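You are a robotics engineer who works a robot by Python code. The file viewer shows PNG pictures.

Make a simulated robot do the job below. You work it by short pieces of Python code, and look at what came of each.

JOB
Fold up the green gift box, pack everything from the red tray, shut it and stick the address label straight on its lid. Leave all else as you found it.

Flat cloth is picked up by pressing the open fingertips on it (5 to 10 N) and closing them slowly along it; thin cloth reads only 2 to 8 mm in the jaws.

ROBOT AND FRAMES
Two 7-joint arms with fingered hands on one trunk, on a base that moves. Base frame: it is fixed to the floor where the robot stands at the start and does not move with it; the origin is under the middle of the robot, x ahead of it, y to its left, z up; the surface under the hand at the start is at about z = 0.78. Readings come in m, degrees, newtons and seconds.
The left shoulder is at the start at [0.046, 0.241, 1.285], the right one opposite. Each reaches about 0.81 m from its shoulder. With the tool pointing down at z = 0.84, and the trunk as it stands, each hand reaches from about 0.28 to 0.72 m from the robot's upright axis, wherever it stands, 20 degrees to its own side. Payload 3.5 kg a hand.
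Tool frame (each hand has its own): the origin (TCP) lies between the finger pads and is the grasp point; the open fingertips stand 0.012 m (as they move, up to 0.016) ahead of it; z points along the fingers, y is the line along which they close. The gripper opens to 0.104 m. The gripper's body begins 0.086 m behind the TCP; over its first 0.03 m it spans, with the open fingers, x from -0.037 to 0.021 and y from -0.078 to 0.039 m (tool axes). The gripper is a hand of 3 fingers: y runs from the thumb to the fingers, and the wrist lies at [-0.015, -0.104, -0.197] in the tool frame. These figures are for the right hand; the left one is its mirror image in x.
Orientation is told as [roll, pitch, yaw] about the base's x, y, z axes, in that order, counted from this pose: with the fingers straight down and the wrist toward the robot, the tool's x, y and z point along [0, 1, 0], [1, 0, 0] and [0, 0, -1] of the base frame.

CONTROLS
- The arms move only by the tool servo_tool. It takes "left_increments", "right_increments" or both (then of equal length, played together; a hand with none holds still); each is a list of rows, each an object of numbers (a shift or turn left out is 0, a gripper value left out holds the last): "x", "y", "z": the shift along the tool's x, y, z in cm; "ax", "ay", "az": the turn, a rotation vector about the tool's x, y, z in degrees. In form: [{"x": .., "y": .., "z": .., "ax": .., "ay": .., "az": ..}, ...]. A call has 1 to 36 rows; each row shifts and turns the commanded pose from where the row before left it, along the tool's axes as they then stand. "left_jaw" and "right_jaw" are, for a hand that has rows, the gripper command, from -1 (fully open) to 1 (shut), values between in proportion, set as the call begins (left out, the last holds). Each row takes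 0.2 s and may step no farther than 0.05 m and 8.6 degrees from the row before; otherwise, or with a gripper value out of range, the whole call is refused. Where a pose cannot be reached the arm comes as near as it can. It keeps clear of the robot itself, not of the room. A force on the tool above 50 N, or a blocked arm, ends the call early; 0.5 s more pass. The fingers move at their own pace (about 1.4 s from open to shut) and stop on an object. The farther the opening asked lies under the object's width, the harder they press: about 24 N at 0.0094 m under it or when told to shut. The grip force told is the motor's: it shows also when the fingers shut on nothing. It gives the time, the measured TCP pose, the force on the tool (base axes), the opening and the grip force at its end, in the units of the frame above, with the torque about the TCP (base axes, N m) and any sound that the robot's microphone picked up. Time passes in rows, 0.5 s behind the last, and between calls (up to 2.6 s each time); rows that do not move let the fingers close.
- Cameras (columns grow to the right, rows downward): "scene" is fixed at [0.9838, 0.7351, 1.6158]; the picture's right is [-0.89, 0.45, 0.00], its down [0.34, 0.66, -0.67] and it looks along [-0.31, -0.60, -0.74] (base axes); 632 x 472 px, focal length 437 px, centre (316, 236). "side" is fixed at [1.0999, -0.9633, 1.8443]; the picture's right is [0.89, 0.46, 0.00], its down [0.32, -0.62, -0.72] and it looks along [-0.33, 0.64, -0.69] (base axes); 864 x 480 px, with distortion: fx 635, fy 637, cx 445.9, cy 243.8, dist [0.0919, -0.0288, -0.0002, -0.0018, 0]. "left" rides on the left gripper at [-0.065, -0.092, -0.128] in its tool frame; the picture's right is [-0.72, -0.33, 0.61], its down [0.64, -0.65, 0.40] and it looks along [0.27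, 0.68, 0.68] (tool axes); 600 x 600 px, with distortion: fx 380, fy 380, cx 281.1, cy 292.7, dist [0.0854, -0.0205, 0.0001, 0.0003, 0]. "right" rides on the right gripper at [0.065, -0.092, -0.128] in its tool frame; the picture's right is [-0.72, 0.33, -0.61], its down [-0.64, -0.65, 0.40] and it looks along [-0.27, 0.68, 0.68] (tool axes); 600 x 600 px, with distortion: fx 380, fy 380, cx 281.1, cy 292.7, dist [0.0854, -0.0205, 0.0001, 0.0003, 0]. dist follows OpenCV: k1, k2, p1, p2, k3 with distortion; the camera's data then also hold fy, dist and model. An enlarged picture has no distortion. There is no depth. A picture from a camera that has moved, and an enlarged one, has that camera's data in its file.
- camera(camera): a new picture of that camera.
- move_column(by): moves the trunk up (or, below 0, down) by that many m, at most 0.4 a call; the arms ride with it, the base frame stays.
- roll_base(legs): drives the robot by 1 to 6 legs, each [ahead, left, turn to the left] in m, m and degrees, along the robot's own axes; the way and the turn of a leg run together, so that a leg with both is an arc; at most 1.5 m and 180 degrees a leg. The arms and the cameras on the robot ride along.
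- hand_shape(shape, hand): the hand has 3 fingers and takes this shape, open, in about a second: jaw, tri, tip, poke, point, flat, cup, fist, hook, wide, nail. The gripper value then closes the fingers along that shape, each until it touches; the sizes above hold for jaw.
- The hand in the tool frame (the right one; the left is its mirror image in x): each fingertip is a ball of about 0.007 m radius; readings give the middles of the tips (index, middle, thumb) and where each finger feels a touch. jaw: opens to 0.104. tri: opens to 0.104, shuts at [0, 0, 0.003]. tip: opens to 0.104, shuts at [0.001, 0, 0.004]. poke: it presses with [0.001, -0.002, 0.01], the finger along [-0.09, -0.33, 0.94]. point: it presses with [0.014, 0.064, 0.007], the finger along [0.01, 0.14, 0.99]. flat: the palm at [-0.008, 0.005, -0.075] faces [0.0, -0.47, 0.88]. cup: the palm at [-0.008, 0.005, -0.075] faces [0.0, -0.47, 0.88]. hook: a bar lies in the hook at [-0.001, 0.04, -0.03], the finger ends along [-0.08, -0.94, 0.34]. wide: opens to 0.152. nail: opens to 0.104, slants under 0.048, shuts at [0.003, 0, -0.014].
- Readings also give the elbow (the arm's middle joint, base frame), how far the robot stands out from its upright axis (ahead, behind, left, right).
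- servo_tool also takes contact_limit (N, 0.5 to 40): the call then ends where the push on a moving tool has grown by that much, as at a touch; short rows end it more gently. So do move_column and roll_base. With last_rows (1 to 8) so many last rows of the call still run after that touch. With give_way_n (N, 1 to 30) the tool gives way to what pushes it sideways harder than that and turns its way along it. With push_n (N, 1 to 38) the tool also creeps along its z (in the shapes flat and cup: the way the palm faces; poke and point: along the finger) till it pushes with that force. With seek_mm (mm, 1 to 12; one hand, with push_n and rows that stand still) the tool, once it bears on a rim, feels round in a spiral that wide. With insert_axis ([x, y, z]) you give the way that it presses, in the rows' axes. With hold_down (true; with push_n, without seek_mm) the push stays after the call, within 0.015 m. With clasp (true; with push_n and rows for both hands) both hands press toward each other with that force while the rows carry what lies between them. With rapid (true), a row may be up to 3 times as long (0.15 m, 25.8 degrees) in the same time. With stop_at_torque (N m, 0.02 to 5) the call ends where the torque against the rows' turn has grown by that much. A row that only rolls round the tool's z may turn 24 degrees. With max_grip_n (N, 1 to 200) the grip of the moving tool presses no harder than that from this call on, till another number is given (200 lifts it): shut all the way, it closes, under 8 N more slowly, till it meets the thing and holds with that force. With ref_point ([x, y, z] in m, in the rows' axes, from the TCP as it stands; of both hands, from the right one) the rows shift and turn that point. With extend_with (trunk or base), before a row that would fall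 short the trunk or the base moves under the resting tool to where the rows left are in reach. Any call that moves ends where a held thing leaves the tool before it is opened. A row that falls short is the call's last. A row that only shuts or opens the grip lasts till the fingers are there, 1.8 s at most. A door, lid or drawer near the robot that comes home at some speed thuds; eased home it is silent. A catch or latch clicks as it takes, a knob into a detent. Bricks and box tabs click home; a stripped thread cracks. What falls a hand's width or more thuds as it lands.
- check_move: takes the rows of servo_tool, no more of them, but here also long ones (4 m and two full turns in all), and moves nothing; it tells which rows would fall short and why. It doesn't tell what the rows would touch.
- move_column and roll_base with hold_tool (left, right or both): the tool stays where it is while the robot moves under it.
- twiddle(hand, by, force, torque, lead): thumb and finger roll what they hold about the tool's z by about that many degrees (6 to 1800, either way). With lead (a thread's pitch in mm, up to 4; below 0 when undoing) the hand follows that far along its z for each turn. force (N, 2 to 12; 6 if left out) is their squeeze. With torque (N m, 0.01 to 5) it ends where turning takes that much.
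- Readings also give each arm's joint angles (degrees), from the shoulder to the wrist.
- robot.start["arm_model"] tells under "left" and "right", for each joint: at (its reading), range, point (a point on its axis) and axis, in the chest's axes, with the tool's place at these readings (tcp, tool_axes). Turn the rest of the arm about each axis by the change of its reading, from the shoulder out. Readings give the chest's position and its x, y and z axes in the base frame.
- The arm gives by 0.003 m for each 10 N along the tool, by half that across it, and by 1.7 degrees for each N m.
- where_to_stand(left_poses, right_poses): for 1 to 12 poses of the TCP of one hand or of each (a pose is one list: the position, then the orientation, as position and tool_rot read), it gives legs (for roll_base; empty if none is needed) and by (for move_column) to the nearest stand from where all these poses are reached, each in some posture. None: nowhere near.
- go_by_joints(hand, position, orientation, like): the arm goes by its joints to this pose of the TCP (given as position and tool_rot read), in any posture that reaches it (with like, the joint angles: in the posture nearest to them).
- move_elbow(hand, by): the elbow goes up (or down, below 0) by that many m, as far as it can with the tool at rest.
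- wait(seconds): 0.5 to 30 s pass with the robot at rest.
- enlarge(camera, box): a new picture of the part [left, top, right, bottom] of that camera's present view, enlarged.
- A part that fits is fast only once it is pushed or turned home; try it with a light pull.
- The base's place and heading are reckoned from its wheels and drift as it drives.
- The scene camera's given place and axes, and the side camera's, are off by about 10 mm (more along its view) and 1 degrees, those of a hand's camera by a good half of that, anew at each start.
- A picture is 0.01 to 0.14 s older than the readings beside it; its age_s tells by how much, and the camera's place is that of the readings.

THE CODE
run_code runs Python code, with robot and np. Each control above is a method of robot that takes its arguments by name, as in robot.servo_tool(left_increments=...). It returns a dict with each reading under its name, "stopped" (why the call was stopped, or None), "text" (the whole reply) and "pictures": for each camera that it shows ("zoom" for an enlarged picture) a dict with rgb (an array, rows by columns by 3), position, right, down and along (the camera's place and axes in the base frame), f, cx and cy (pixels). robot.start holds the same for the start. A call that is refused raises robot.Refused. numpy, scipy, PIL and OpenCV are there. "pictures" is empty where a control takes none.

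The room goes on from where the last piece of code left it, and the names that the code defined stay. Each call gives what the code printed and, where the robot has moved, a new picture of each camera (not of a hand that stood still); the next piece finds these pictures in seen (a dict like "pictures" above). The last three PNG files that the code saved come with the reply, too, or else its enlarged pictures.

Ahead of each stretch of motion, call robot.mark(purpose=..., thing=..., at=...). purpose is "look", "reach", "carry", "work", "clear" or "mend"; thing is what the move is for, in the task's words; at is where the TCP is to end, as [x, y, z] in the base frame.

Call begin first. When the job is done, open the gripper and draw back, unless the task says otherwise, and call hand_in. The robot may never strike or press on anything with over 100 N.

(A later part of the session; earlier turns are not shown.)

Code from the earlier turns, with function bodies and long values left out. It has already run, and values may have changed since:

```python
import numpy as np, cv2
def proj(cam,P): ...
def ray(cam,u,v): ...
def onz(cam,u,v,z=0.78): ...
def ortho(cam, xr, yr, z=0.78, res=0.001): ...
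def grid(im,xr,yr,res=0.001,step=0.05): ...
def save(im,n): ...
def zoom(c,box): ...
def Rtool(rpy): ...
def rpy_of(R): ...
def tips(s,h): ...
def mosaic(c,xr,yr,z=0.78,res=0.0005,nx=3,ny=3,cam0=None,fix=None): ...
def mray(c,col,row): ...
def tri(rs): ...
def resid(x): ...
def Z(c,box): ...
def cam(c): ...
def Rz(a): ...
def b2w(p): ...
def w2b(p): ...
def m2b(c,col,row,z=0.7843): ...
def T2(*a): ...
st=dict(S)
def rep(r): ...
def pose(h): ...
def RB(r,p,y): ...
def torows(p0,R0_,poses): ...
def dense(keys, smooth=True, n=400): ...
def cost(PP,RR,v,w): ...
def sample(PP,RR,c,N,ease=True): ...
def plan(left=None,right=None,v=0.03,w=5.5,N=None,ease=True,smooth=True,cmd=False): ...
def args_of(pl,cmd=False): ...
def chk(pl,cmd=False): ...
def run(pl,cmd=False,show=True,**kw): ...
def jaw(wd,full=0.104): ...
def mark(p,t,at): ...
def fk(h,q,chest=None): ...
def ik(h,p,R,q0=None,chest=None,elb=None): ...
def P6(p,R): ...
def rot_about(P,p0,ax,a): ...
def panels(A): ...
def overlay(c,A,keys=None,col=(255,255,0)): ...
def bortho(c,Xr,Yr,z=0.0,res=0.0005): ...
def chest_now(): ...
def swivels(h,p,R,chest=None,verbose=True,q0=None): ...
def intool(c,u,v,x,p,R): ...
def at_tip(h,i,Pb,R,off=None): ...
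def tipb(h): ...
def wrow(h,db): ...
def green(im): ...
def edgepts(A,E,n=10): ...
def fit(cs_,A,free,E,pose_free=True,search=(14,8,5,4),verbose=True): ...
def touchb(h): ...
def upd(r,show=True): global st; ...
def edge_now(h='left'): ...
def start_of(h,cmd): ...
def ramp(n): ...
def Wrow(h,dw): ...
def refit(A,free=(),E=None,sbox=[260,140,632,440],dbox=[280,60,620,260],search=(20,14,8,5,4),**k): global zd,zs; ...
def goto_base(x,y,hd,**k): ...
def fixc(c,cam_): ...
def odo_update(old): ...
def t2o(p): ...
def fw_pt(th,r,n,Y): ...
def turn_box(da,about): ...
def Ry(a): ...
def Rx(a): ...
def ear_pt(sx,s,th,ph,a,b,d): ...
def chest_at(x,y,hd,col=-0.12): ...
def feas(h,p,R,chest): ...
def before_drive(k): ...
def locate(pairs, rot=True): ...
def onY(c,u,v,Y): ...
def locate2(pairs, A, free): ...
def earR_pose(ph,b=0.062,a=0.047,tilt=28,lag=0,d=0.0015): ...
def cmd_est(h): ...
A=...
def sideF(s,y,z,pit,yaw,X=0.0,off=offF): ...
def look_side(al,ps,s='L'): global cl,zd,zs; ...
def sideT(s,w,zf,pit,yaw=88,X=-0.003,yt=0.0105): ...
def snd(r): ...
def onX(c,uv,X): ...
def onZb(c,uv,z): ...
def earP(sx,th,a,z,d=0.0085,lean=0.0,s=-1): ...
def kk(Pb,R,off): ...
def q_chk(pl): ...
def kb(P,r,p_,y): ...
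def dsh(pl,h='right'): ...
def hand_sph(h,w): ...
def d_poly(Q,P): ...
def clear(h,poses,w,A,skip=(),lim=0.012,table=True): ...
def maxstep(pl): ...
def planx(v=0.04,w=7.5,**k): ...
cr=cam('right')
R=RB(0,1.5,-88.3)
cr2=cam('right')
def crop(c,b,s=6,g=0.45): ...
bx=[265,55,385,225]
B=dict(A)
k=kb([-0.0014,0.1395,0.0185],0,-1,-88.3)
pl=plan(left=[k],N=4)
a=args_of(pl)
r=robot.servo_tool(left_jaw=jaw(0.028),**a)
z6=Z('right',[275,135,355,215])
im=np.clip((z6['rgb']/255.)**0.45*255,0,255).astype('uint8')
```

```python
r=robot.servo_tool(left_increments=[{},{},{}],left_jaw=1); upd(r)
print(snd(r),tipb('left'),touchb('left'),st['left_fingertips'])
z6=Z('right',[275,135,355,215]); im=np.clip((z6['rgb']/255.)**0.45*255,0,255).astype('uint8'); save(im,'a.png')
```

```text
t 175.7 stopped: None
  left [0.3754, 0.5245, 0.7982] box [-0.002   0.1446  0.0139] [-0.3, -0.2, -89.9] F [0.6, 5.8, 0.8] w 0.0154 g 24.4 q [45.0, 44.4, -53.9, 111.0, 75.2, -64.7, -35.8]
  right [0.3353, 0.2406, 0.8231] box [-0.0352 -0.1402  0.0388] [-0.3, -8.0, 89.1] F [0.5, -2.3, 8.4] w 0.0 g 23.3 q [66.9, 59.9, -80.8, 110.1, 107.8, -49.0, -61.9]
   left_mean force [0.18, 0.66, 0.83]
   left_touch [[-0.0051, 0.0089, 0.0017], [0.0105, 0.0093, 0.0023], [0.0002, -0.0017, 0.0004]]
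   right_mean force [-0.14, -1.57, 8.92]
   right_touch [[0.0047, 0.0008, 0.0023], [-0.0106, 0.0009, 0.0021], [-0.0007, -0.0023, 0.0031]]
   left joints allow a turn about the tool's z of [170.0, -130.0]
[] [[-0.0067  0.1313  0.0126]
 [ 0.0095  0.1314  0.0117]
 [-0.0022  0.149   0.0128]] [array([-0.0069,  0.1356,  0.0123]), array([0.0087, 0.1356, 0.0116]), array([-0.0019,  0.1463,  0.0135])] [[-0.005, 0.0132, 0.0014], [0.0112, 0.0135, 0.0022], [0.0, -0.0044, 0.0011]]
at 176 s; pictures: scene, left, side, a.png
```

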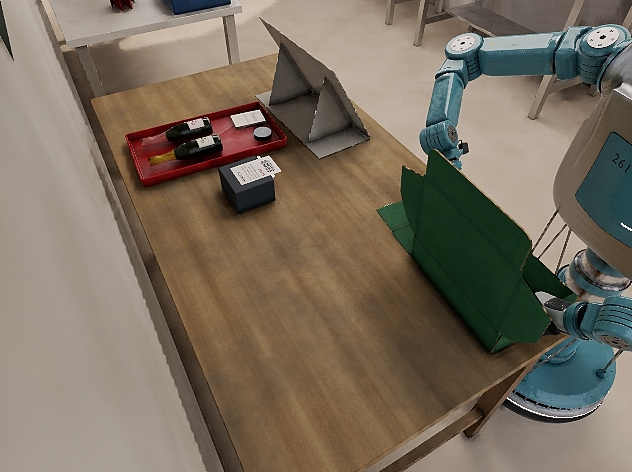

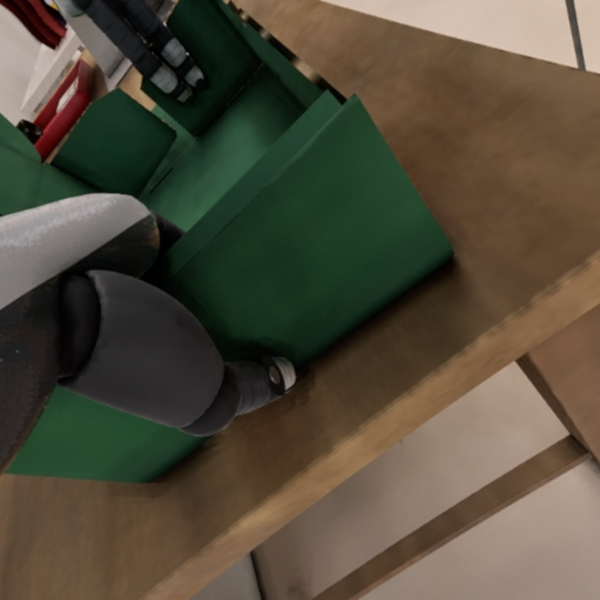

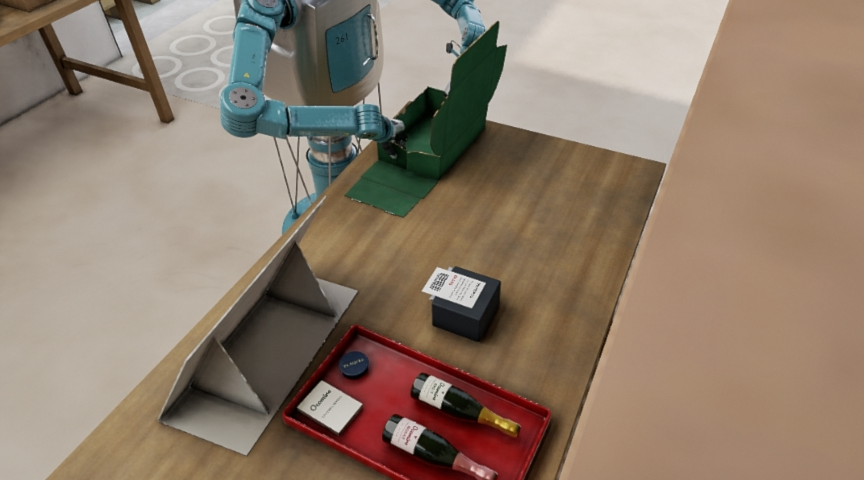

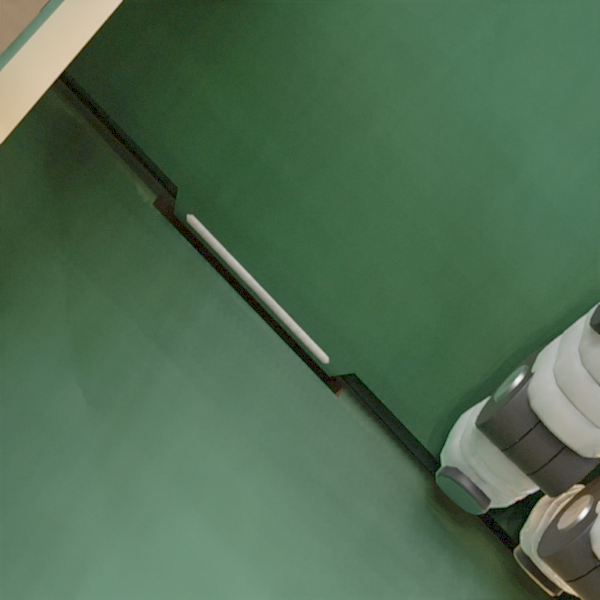

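```python
k=kb([-0.002,0.1450,0.0045],0,5,-88.5)
pl=plan(left=[k],N=4,ease=False); a=args_of(pl); a['left_increments']+=[{},{}]
r=robot.servo_tool(**a); upd(r)
print(snd(r),tipb('left'),touchb('left'),st['left_fingertips'],st['left_wrist_torque'])
z6=Z('right',[275,135,355,215]); im=np.clip((z6['rgb']/255.)**0.45*255,0,255).astype('uint8'); save(im,'a.png')
```

```text
t 176.9 stopped: None
  left [0.3747, 0.523, 0.7963] box [-0.0027  0.1431  0.012 ] [0.2, 4.2, -89.8] F [-3.1, 6.1, 13.6] w 0.0147 g 23.9 q [47.1, 42.4, -56.0, 111.0, 71.0, -68.3, -32.1]
  right [0.3352, 0.2402, 0.8231] box [-0.0352 -0.1406  0.0388] [-0.4, -8.0, 89.1] F [0.5, -2.0, 8.2] w 0.0 g 24.2 q [66.9, 59.8, -80.8, 110.0, 107.7, -48.9, -62.0]
   left_mean force [-1.97, 5.83, 13.53]
   left_touch [[-0.0049, 0.0076, 0.0019], [0.0112, 0.008, 0.0008], [-0.0006, -0.0016, 0.0004]]
   right_mean force [1.48, -2.08, 8.91]
   right_touch [[0.0055, 0.0014, 0.0028], [-0.0109, -0.0002, 0.0027], [-0.0011, -0.0024, 0.0032]]
   left joints allow a turn about the tool's z of [170.0, -130.0]
[] [[-0.0068  0.1312  0.0091]
 [ 0.0087  0.1306  0.0102]
 [-0.0023  0.1489  0.0109]] [array([-0.0074,  0.1355,  0.0095]), array([0.0087, 0.1355, 0.0107]), array([-0.0033,  0.1447,  0.0117])] [[-0.0044, 0.012, 0.002], [0.011, 0.0129, 0.0009], [0.0006, -0.0057, 0.0015]] [-0.03, 0.01, -0.01]
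at 177 s; pictures: scene, left, side, a.png
```

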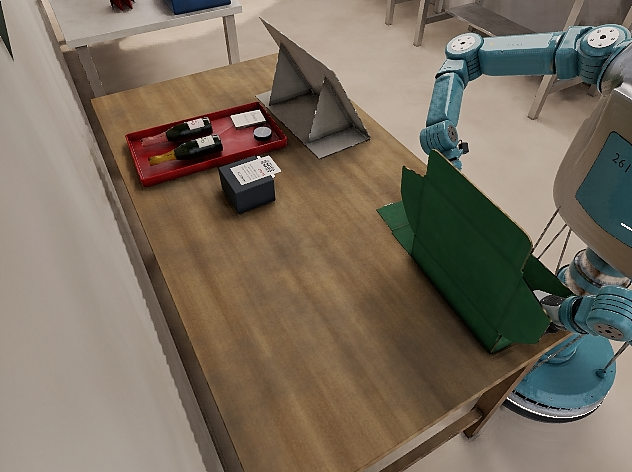

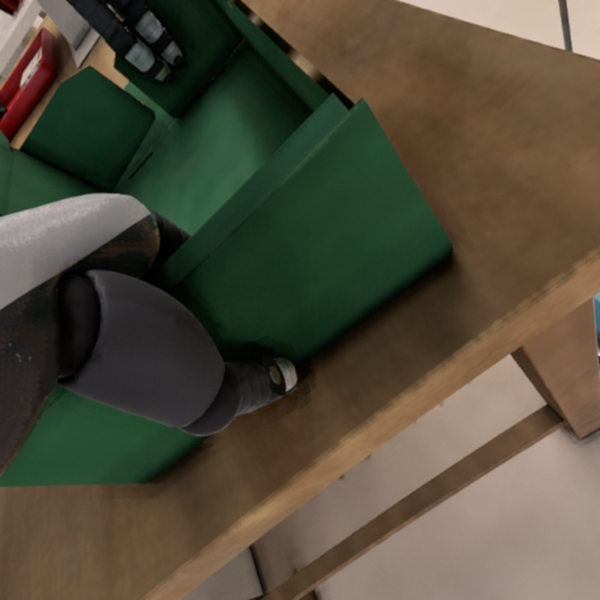

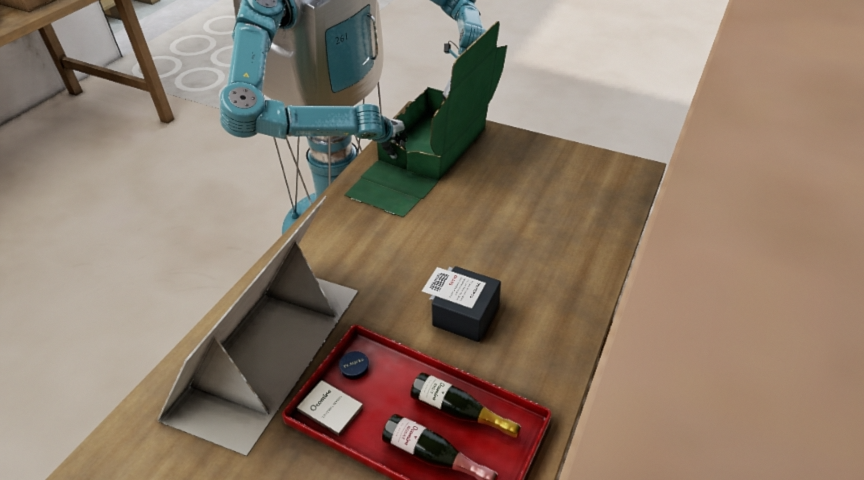

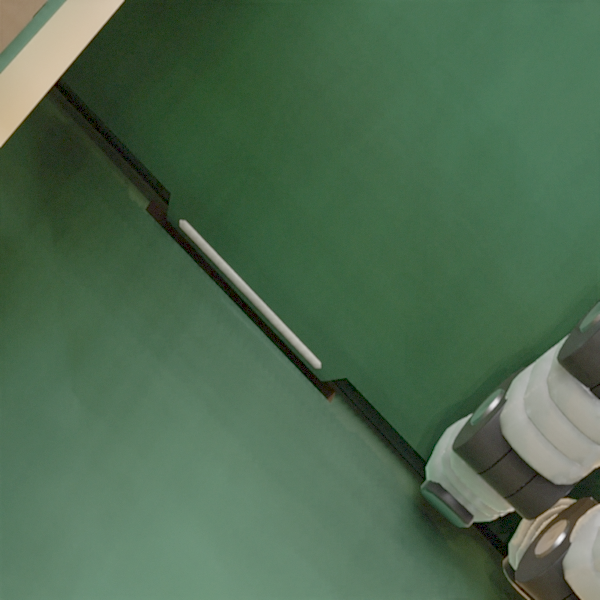

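```python
z7=Z('right',[340,40,540,240]); save(np.clip((z7['rgb']/255.)**0.6*255,0,255).astype('uint8'),'a.png')
z8=Z('scene',[490,255,600,365]); save(np.clip((z8['rgb']/255.)**0.6*255,0,255).astype('uint8'),'b.png')
z9=Z('left',[100,60,400,360]); save(np.clip((z9['rgb']/255.)**0.6*255,0,255).astype('uint8'),'c.png')
```

```text
at 177 s; pictures: a.png, b.png, c.png
```

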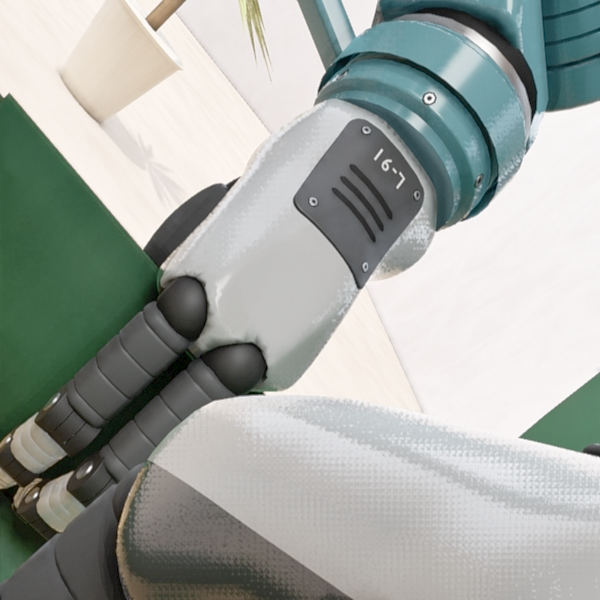

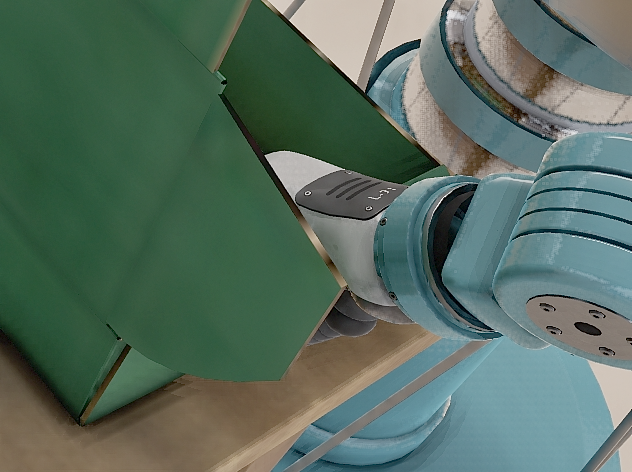

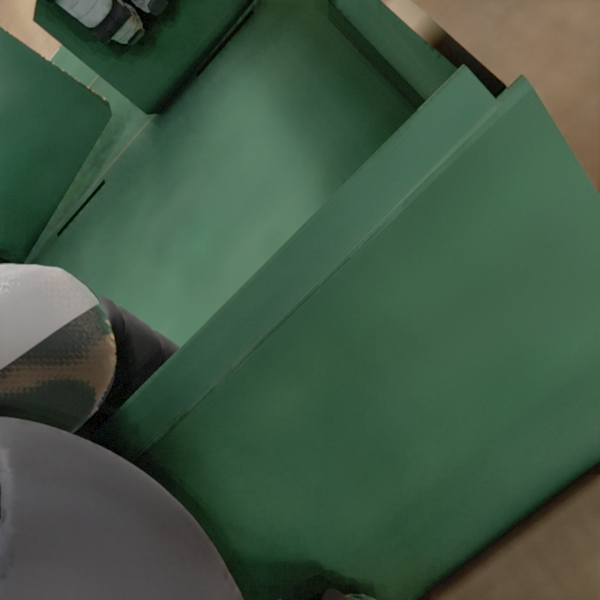

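```python
k=kb([-0.002,0.1435,0.002],0,-6,-88.5)
pl=plan(left=[k],N=5,ease=False); a=args_of(pl); a['left_increments']+=[{},{}]
r=robot.servo_tool(max_grip_n=12,**a); upd(r)
print(snd(r),tipb('left'),touchb('left'),st['left_fingertips'],st['left_wrist_torque'])
z6=Z('right',[275,135,355,215]); im=np.clip((z6['rgb']/255.)**0.45*255,0,255).astype('uint8'); save(im,'a.png')
```

```text
t 178.7 stopped: None
  left [0.3759, 0.5229, 0.7936] box [-0.0015  0.143   0.0093] [0.2, -5.6, -89.7] F [0.1, 0.2, 12.9] w 0.0167 g 12.2 q [41.5, 46.0, -51.9, 109.5, 79.8, -59.2, -42.4]
  right [0.3349, 0.24, 0.823] box [-0.0355 -0.1408  0.0387] [-0.4, -8.1, 89.1] F [-0.7, -2.3, 8.9] w 0.0 g 23.5 q [66.9, 59.8, -80.8, 110.1, 107.7, -49.0, -62.0]
   left_mean force [-0.69, 0.68, 13.11]
   left_touch [[-0.0061, 0.0084, 0.0018], [0.0114, 0.0096, 0.0004], [-0.0003, -0.0015, 0.0019]]
   right_mean force [0.27, -2.11, 8.57]
   right_touch [[0.0054, 0.0009, 0.0025], [-0.0128, 0.0003, 0.0031], [-0.0005, -0.0018, 0.0037]]
   left joints allow a turn about the tool's z of [170.0, -140.0]
[] [[-0.007   0.13    0.0077]
 [ 0.0102  0.1286  0.0096]
 [-0.0011  0.1486  0.0073]] [array([-0.0073,  0.1343,  0.0083]), array([0.0102, 0.1338, 0.0099]), array([-0.0018,  0.1443,  0.0073])] [[-0.0059, 0.0127, 0.0028], [0.0113, 0.0147, 0.0012], [0.0006, -0.0057, 0.0015]] [0.25, 0.05, 0.05]
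at 179 s; pictures: scene, left, side, a.png
```

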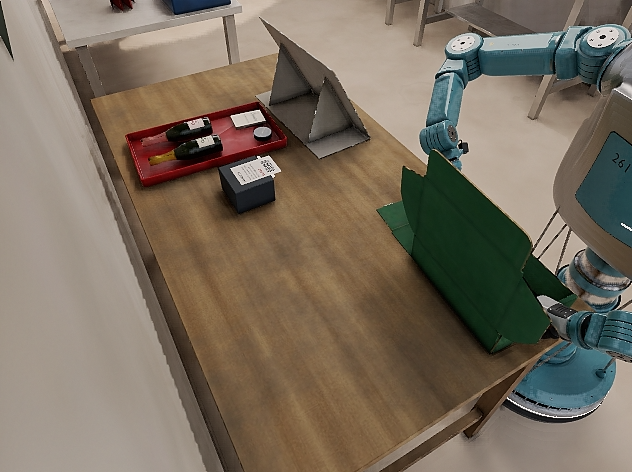

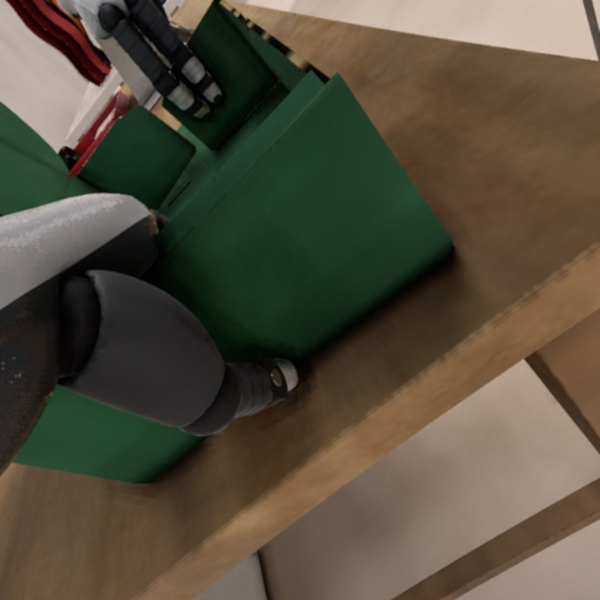

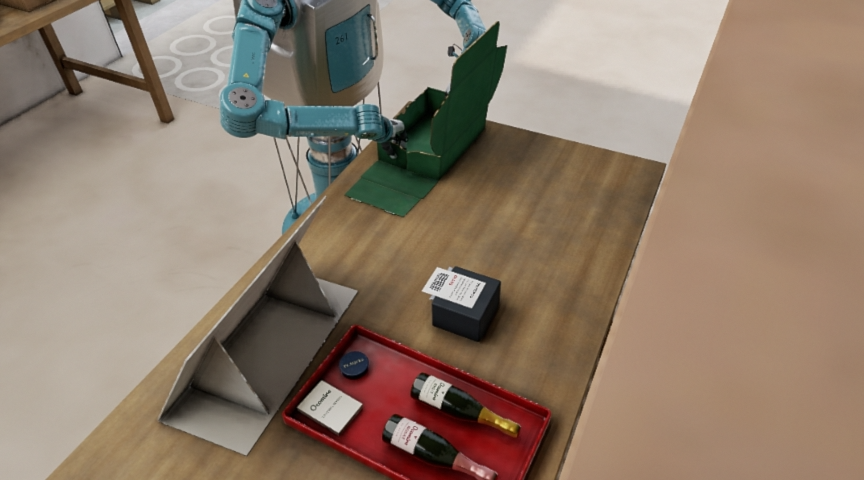

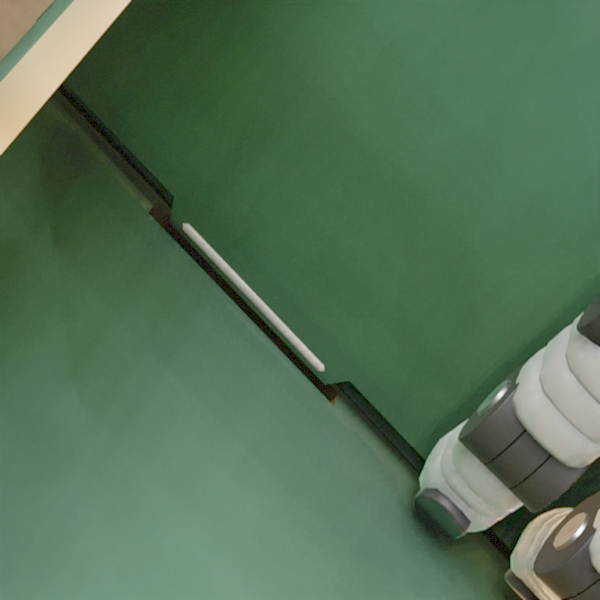

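```python
A.update(iL=180,oL=90,b=85,feL=90,lid=-3)
ot3=np.array([0,-0.0175,0.002])
pb=w2b(pose('right')[0])
for X,pit,yw,ro in [(-0.068,-28,90,0),(-0.07,-35,80,0),(-0.072,-35,90,-8)]:
    kt=kk(np.array([X,0.138,0.088+0.007+0.008]),RB(ro,pit,yw),ot3)
    ks=[kb(pb+[0,0,0.065],0,-12,90),kb([-0.06,0.0,0.13],ro/2,-22,(90+yw)/2),(kt[0]+b2w([0,-0.02,0.012])-b2w([0,0,0]),kt[1]),kt,(kt[0]-[0,0,0.02],kt[1])]
    pl=planx(right=ks,v=0.035); print(len(pl['right']),q_chk(pl))
    P,r_,nm=hand_sph('right',0.02); Q=ks[-2][0]+P@ks[-2][1].T
    P2,r2,nm2=hand_sph('left',0.01); p,R=pose('left'); Q2=p+P2@R.T
    D=np.linalg.norm(Q[:,None]-Q2[None],axis=2)-r_[:,None]-r2[None]; i,j=np.unravel_index(D.argmin(),D.shape); print(D.min().round(3),nm[i],nm2[j])
```

```text
12 every row is in reach
0.026 midP wrist
12 every row is in reach
0.025 mid palm
12 every row is in reach
0.032 mid palm
at 179 s; pictures: scene, side
```

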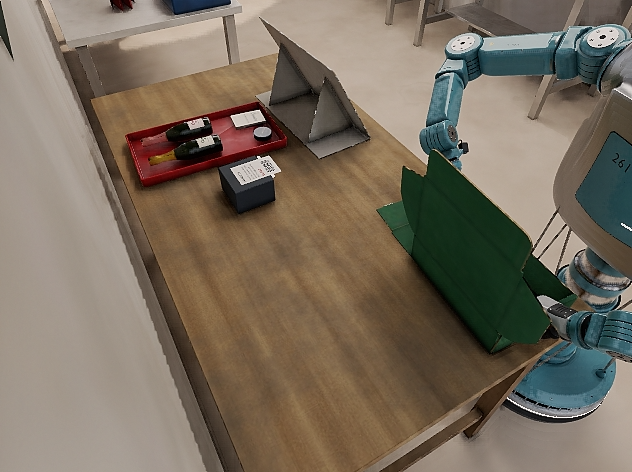

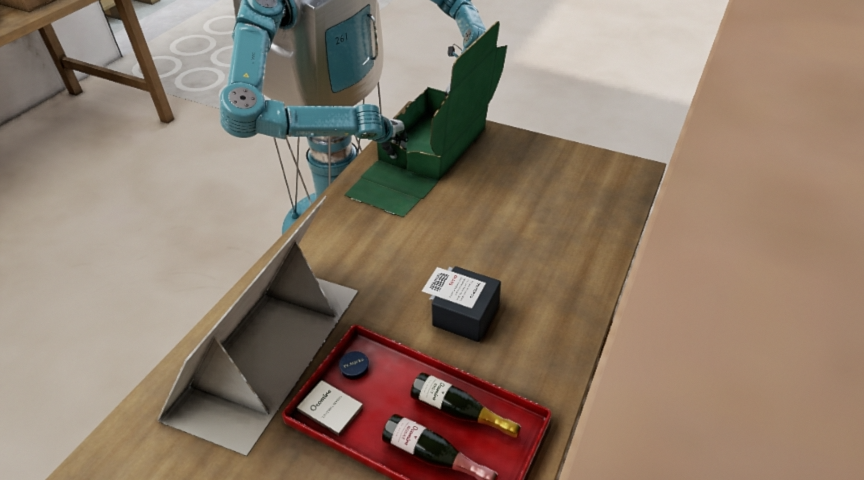

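```python
of3=np.array([-0.0025,0.0175,0.0035])
kt=kk(np.array([-0.067,0.1385,0.088+0.007+0.007]),RB(0,-20,90),of3)
ks=[kb(pb+[0,0,0.066],0,-10,90),kb([-0.055,0.0,0.125],0,-16,90),(kt[0]+b2w([0,-0.02,0.008])-b2w([0,0,0]),kt[1]),kt]
pl=planx(right=ks,v=0.035); print(len(pl['right']),q_chk(pl))
clear('right',pl['right'][2:],0.02,A,lim=0.006)
a=args_of(pl); a['right_increments']=[{}]+a['right_increments']
mark('reach','top of the left inner wall',kt[0])
r=robot.servo_tool(right_jaw=jaw(0.02),**a); upd(r)
print(snd(r),tipb('right'),touchb('right'),tipb('left'))
cr=cam('right'); save(overlay(cr,A,keys=['oL','iL','slot']),'a.png')
```

```text
11 every row is in reach
t 183.6 stopped: None
  left [0.376, 0.5228, 0.7933] box [-0.0014  0.1429  0.009 ] [0.1, -5.8, -89.8] F [-0.1, 0.9, 12.7] w 0.0152 g 12.0 q [41.4, 46.0, -51.8, 109.5, 79.9, -59.2, -42.5]
  right [0.303, 0.5042, 0.882] box [-0.0739  0.1226  0.0977] [0.6, -19.9, 88.3] F [0.4, -0.4, 0.4] w 0.022 g 0.0 q [71.6, 25.6, -86.5, 114.7, 72.7, -36.0, -10.1]
   left_touch [[-0.0067, 0.0089, 0.0032], [0.0121, 0.0084, 0.0002], [0.0003, -0.0005, 0.0023]]
   right joints allow a turn about the tool's z of [90.0, -180.0]
[] [[-0.0797  0.1404  0.1002]
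 [-0.0635  0.1403  0.0993]
 [-0.0736  0.1066  0.0891]] [None, None, None] [[-0.0069  0.1299  0.0075]
 [ 0.0099  0.1293  0.0097]
 [-0.0026  0.1501  0.0075]]
at 184 s; pictures: scene, right, side, a.png
```

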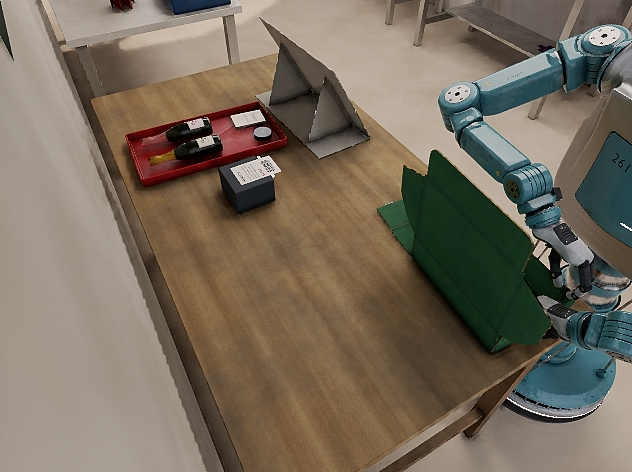

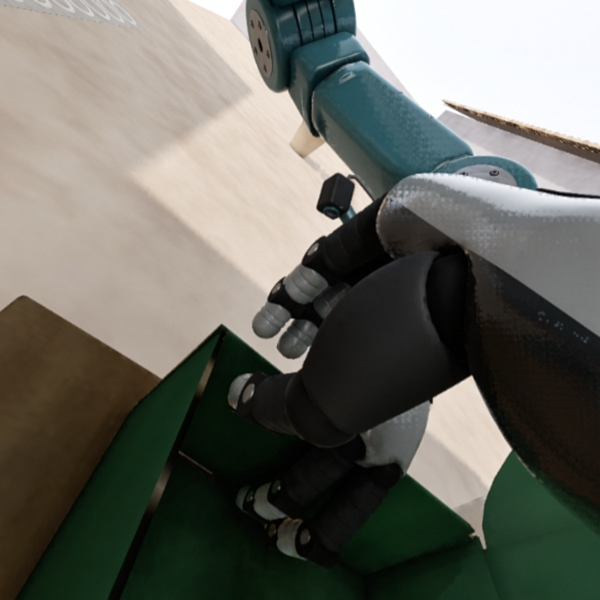

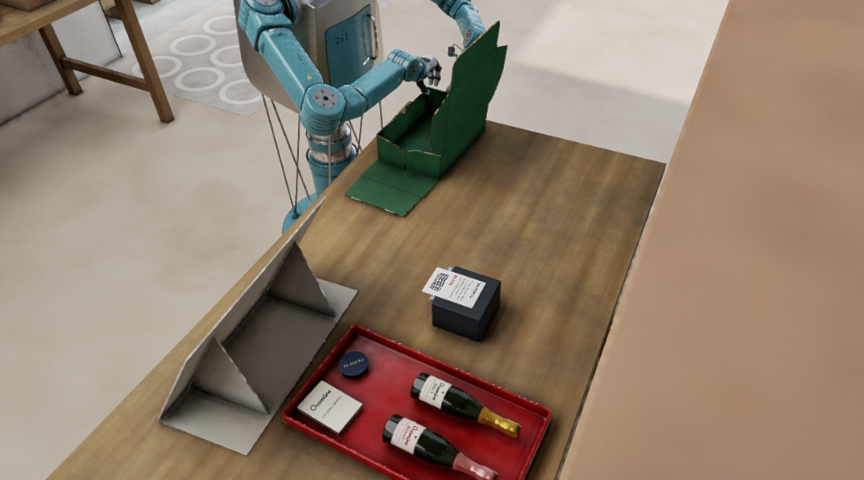

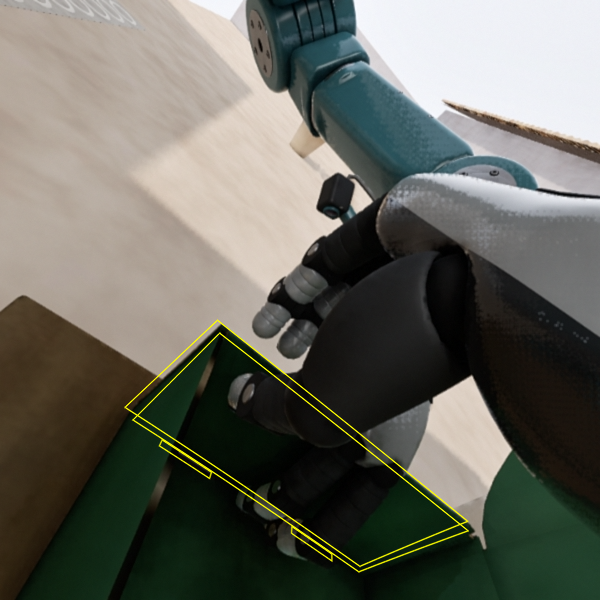

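```python
cl=cam('left'); z9=Z('left',[160,0,400,240]); im=np.clip((z9['rgb']/255.)**0.6*255,0,255).astype('uint8')
for P in tips(st,'right'): 
    u=proj(z9,P[None])[0]; cv2.circle(im,(int(u[0]),int(u[1])),4,(255,0,0),-1)
z9b=dict(z9,rgb=im); save(overlay(z9b,A,keys=['oL','iL']),'a.png')
z6=Z('right',[150,300,330,480]); save(np.clip((z6['rgb']/255.)**0.45*255,0,255).astype('uint8'),'b.png')
print(w2b(cl['position']),w2b(cr['position']))
```

```text
[-0.07469536  0.24858588  0.1261317 ] [-0.13137018 -0.00643111  0.18682011]
at 184 s; pictures: a.png, b.png
```

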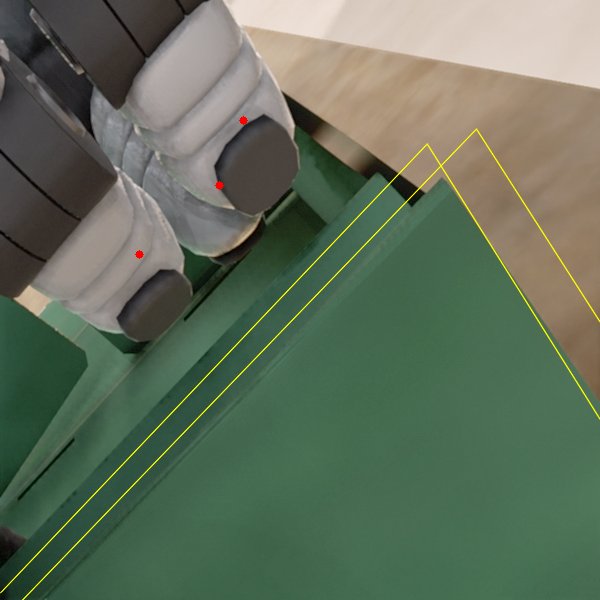

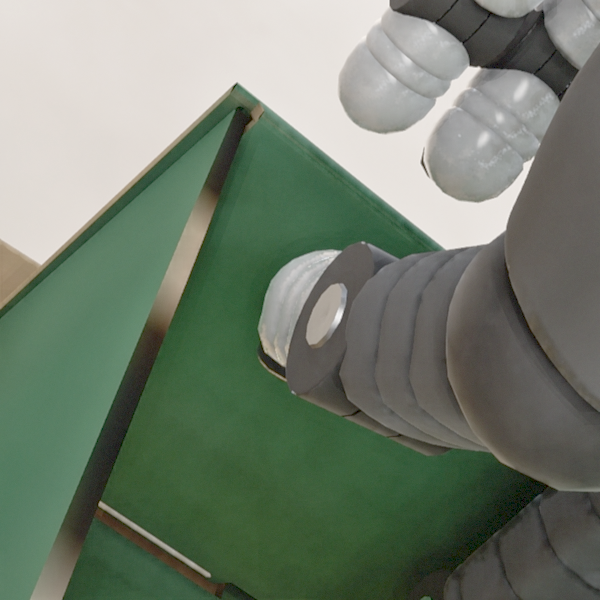

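```python
rows=[wrow('right',[0.002,-0.0032,-0.006])]+[wrow('right',[0,0,-0.004])]*5
mark('work','top of the left inner wall',pose('right')[0]+[0,-0.003,-0.012])
r=robot.servo_tool(right_increments=rows,contact_limit=22); upd(r)
print(snd(r),tipb('right'),touchb('right'),tipb('left'))
z6=Z('right',[150,330,350,530]); save(np.clip((z6['rgb']/255.)**0.45*255,0,255).astype('uint8'),'b.png')
```

```text
t 185.6 stopped: stopped in row 6 (right hand): the force on the tool changed by as much as was asked; the commanded pose now lies on the row's line, as far along as the tool got
  left [0.3755, 0.5236, 0.7933] box [-0.0019  0.1437  0.009 ] [-0.1, -5.6, -89.9] F [0.0, -0.1, 3.2] w 0.0151 g 11.9 q [41.5, 46.1, -51.7, 109.3, 80.3, -59.4, -42.8]
  right [0.3086, 0.4984, 0.8723] box [-0.0682  0.1169  0.088 ] [0.3, -20.6, 88.2] F [1.4, -0.8, 2.8] w 0.021 g 0.1 q [70.4, 26.8, -86.7, 113.6, 74.5, -34.3, -13.9]
   left_touch [[-0.0054, 0.0088, 0.0028], [0.0122, 0.0091, 0.0001], [-0.0014, -0.0011, 0.0023]]
   right_touch [[0.0064, 0.0179, 0.012], None, None]
   right joints allow a turn about the tool's z of [110.0, -180.0]
   stopped in row 6 (right hand) the force on the tool changed by as much as was asked; the commanded pose now lies on the row's line, as far along as the tool got
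[] [[-0.0739  0.1347  0.0907]
 [-0.0577  0.1346  0.0898]
 [-0.0679  0.1011  0.0792]] [array([-0.0745,  0.1379,  0.0831]), None, None] [[-0.007   0.1291  0.0072]
 [ 0.0108  0.1283  0.0085]
 [-0.0018  0.1494  0.0076]]
at 186 s; pictures: scene, right, side, b.png
```

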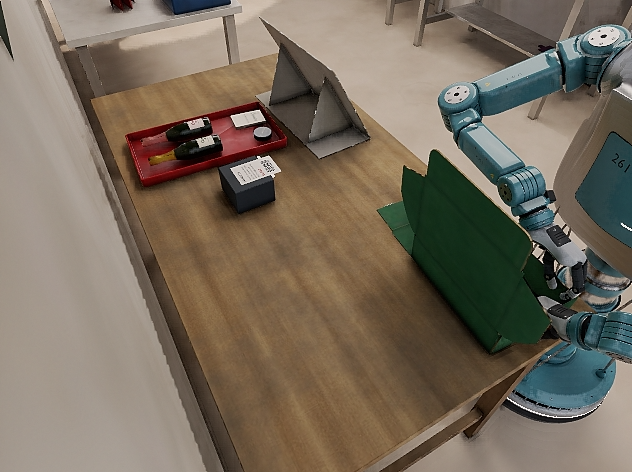

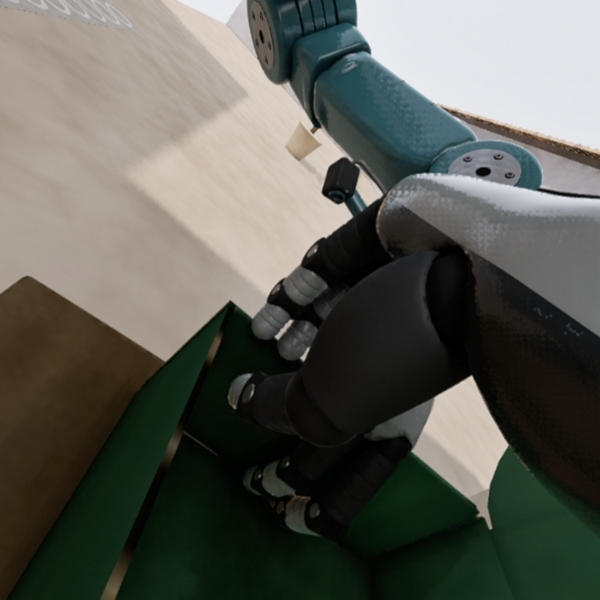

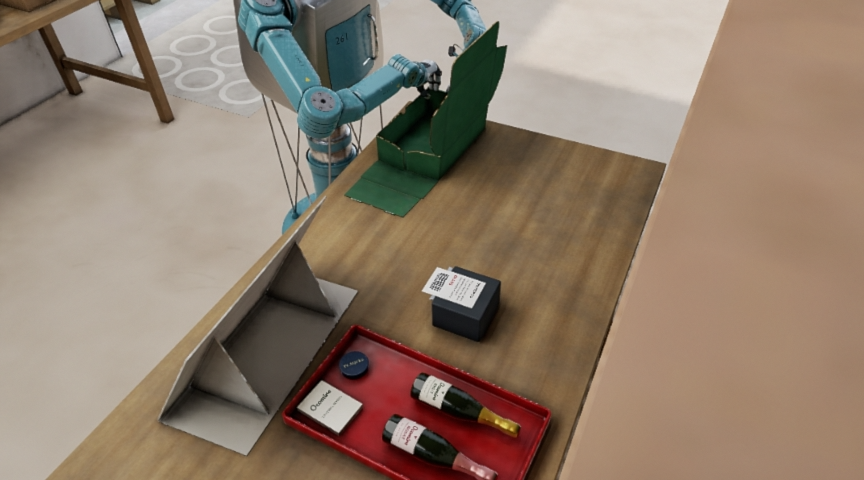

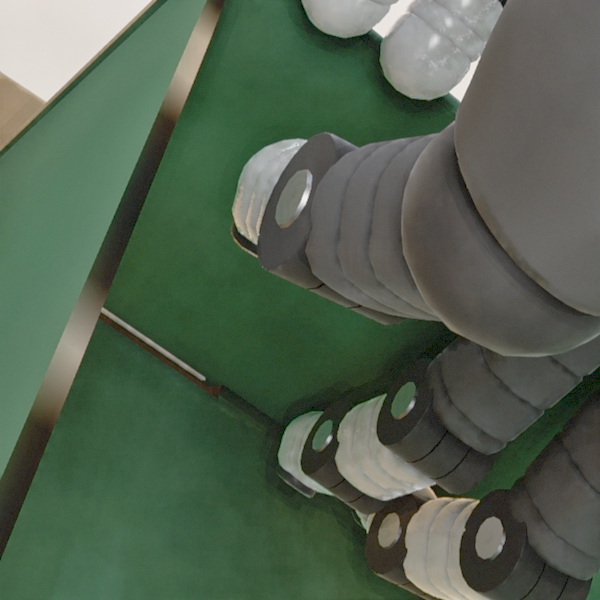

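```python
print(r['text']); print([k for k in r])
z6=Z('right',[175,420,245,490]); save(np.clip((z6['rgb']/255.)**0.4*255,0,255).astype('uint8'),'a.png')
z7=Z('right',[270,480,390,600]); save(np.clip((z7['rgb']/255.)**0.4*255,0,255).astype('uint8'),'b.png')
z9=Z('left',[240,30,360,150]); save(np.clip((z9['rgb']/255.)**0.6*255,0,255).astype('uint8'),'c.png')
```

```text
t: 185.6
left_position: [0.3755, 0.5236, 0.7933]
left_tool_rot: [-0.1, -5.6, -89.9]
left_contact_force: [0.0, -0.1, 3.2]
left_wrist_torque: [0.08, 0.01, 0.01]
left_grip_width: 0.0151
left_gripper_force: 11.9
left_shape: jaw
left_fingertips: [[-0.0055, 0.0142, 0.0032], [0.0123, 0.0156, 0.002], [0.0003, -0.0058, 0.0008]]
left_touch: [[-0.0054, 0.0088, 0.0028], [0.0122, 0.0091, 0.0001], [-0.0014, -0.0011, 0.0023]]
left_joint angles: [41.5, 46.1, -51.7, 109.3, 80.3, -59.4, -42.8]
left_elbow: [0.2105, 0.8589, 0.98]
right_position: [0.3086, 0.4984, 0.8723]
right_tool_rot: [0.3, -20.6, 88.2]
right_contact_force: [1.4, -0.8, 2.8]
right_wrist_torque: [0.04, 0.04, 0.0]
right_grip_width: 0.021
right_gripper_force: 0.1
right_shape: jaw
right_fingertips: [[0.0058, 0.0176, 0.0038], [-0.0104, 0.0173, 0.0045], [-0.0004, -0.0179, 0.0027]]
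right_touch: [[0.0064, 0.0179, 0.012], -, -]
right_joint angles: [70.4, 26.8, -86.7, 113.6, 74.5, -34.3, -13.9]
right_elbow: [0.2492, 0.0563, 1.03]
right joints allow a turn about the tool's z of: [110.0, -180.0]
trunk travel left (down, up): [-0.26, 0.494]
robot x, y, heading: [-0.0437, 0.4369, -5.2]
stands out: [0.468, 0.24, 0.518, 0.408]
chest position: [0.0142, 0.4342, 1.1661]
chest axes: [[0.9829, -0.0889, -0.1615], [0.0901, 0.9959, 0.0002], [0.1608, -0.0148, 0.9869]]
stopped in row 6 (right hand): the force on the tool changed by as much as was asked; the commanded pose now lies on the row's line, as far along as the tool got
['stopped', 'text', 't', 'left_position', 'left_tool_rot', 'left_contact_force', 'left_wrist_torque', 'left_grip_width', 'left_gripper_force', 'left_shape', 'left_fingertips', 'left_touch', 'left_joint angles', 'left_elbow', 'right_position', 'right_tool_rot', 'right_contact_force', 'right_wrist_torque', 'right_grip_width', 'right_gripper_force', 'right_shape', 'right_fingertips', 'right_touch', 'right_joint angles', 'right_elbow', "right joints allow a turn about the tool's z of", 'trunk travel left (down, up)', 'robot x, y, heading', 'stands out', 'chest position', 'chest axes', 'stopped in row 6 (right hand)', 'pictures']
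at 186 s; pictures: a.png, b.png, c.png
```

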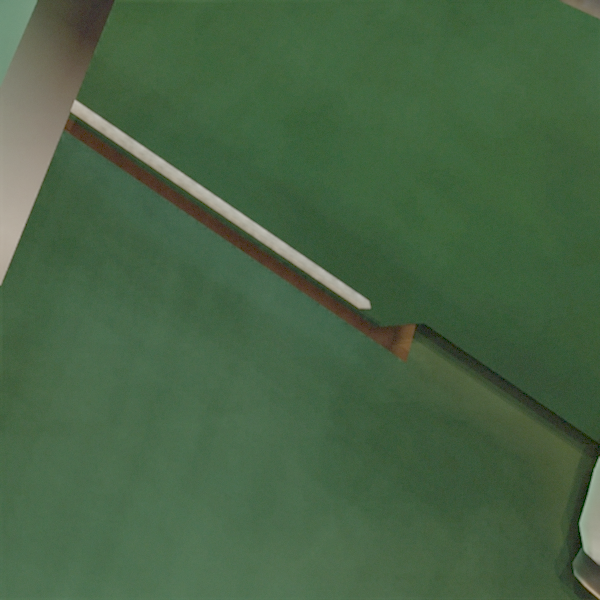

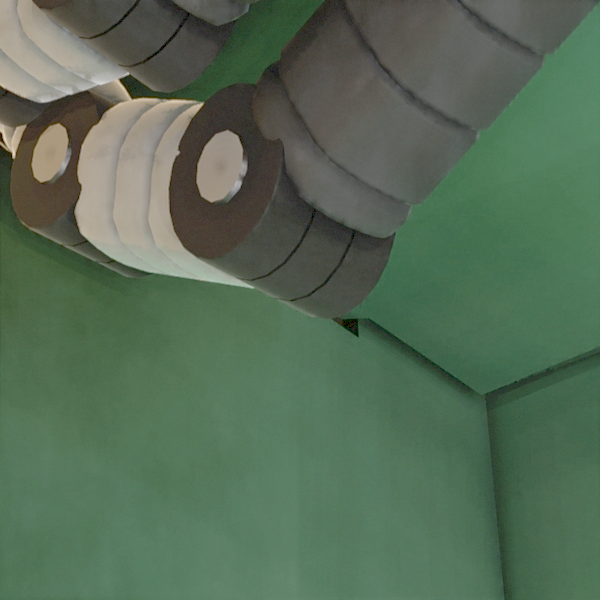

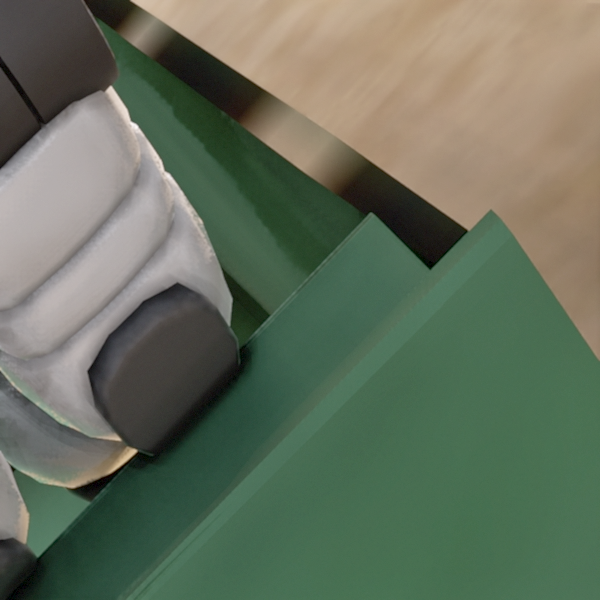

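```python
rows=[wrow('right',[0,0.001,-0.003])]+[wrow('right',[0,0,-0.004])]*3+[{},{}]
r=robot.servo_tool(right_increments=rows,left_increments=[{}]*6,max_grip_n=4); upd(r)
print(snd(r),tipb('right'),touchb('right'),tipb('left'))
z6=Z('right',[175,420,245,490]); save(np.clip((z6['rgb']/255.)**0.4*255,0,255).astype('uint8'),'a.png')
z9=Z('left',[240,30,360,150]); save(np.clip((z9['rgb']/255.)**0.6*255,0,255).astype('uint8'),'c.png')
```

```text
t 187.3 stopped: None
  left [0.3758, 0.5252, 0.7948] box [-0.0017  0.1453  0.0105] [0.1, -6.0, -89.8] F [0.3, 2.3, 6.3] w 0.0101 g 4.4 q [41.4, 46.2, -51.5, 109.3, 80.7, -59.2, -43.0]
  right [0.3103, 0.5021, 0.8693] box [-0.0666  0.1206  0.085 ] [0.5, -21.8, 88.6] F [0.7, -2.6, 22.2] w 0.0211 g 0.0 q [69.6, 26.4, -86.9, 112.2, 76.2, -32.9, -16.6]
   left_mean force [-0.06, 2.15, 5.19]
   left_touch [[-0.0101, 0.0134, 0.0113], None, [-0.0004, -0.0017, 0.0031]]
   right_mean force [1.21, -2.97, 22.0]
   right_touch [[0.0095, 0.0244, 0.0139], None, None]
   left joints allow a turn about the tool's z of [170.0, -90.0]
   right joints allow a turn about the tool's z of [110.0, -180.0]
   heard click, click
['heard: click, click'] [[-0.0725  0.1426  0.0892]
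 [-0.0562  0.1384  0.0872]
 [-0.0662  0.105   0.0758]] [array([-0.0762,  0.1484,  0.0812]), None, None] [[-0.0067  0.1324  0.0078]
 [ 0.0096  0.1298  0.0095]
 [-0.002   0.1531  0.0072]]
at 187 s; pictures: scene, right, left, side, a.png, c.png
```

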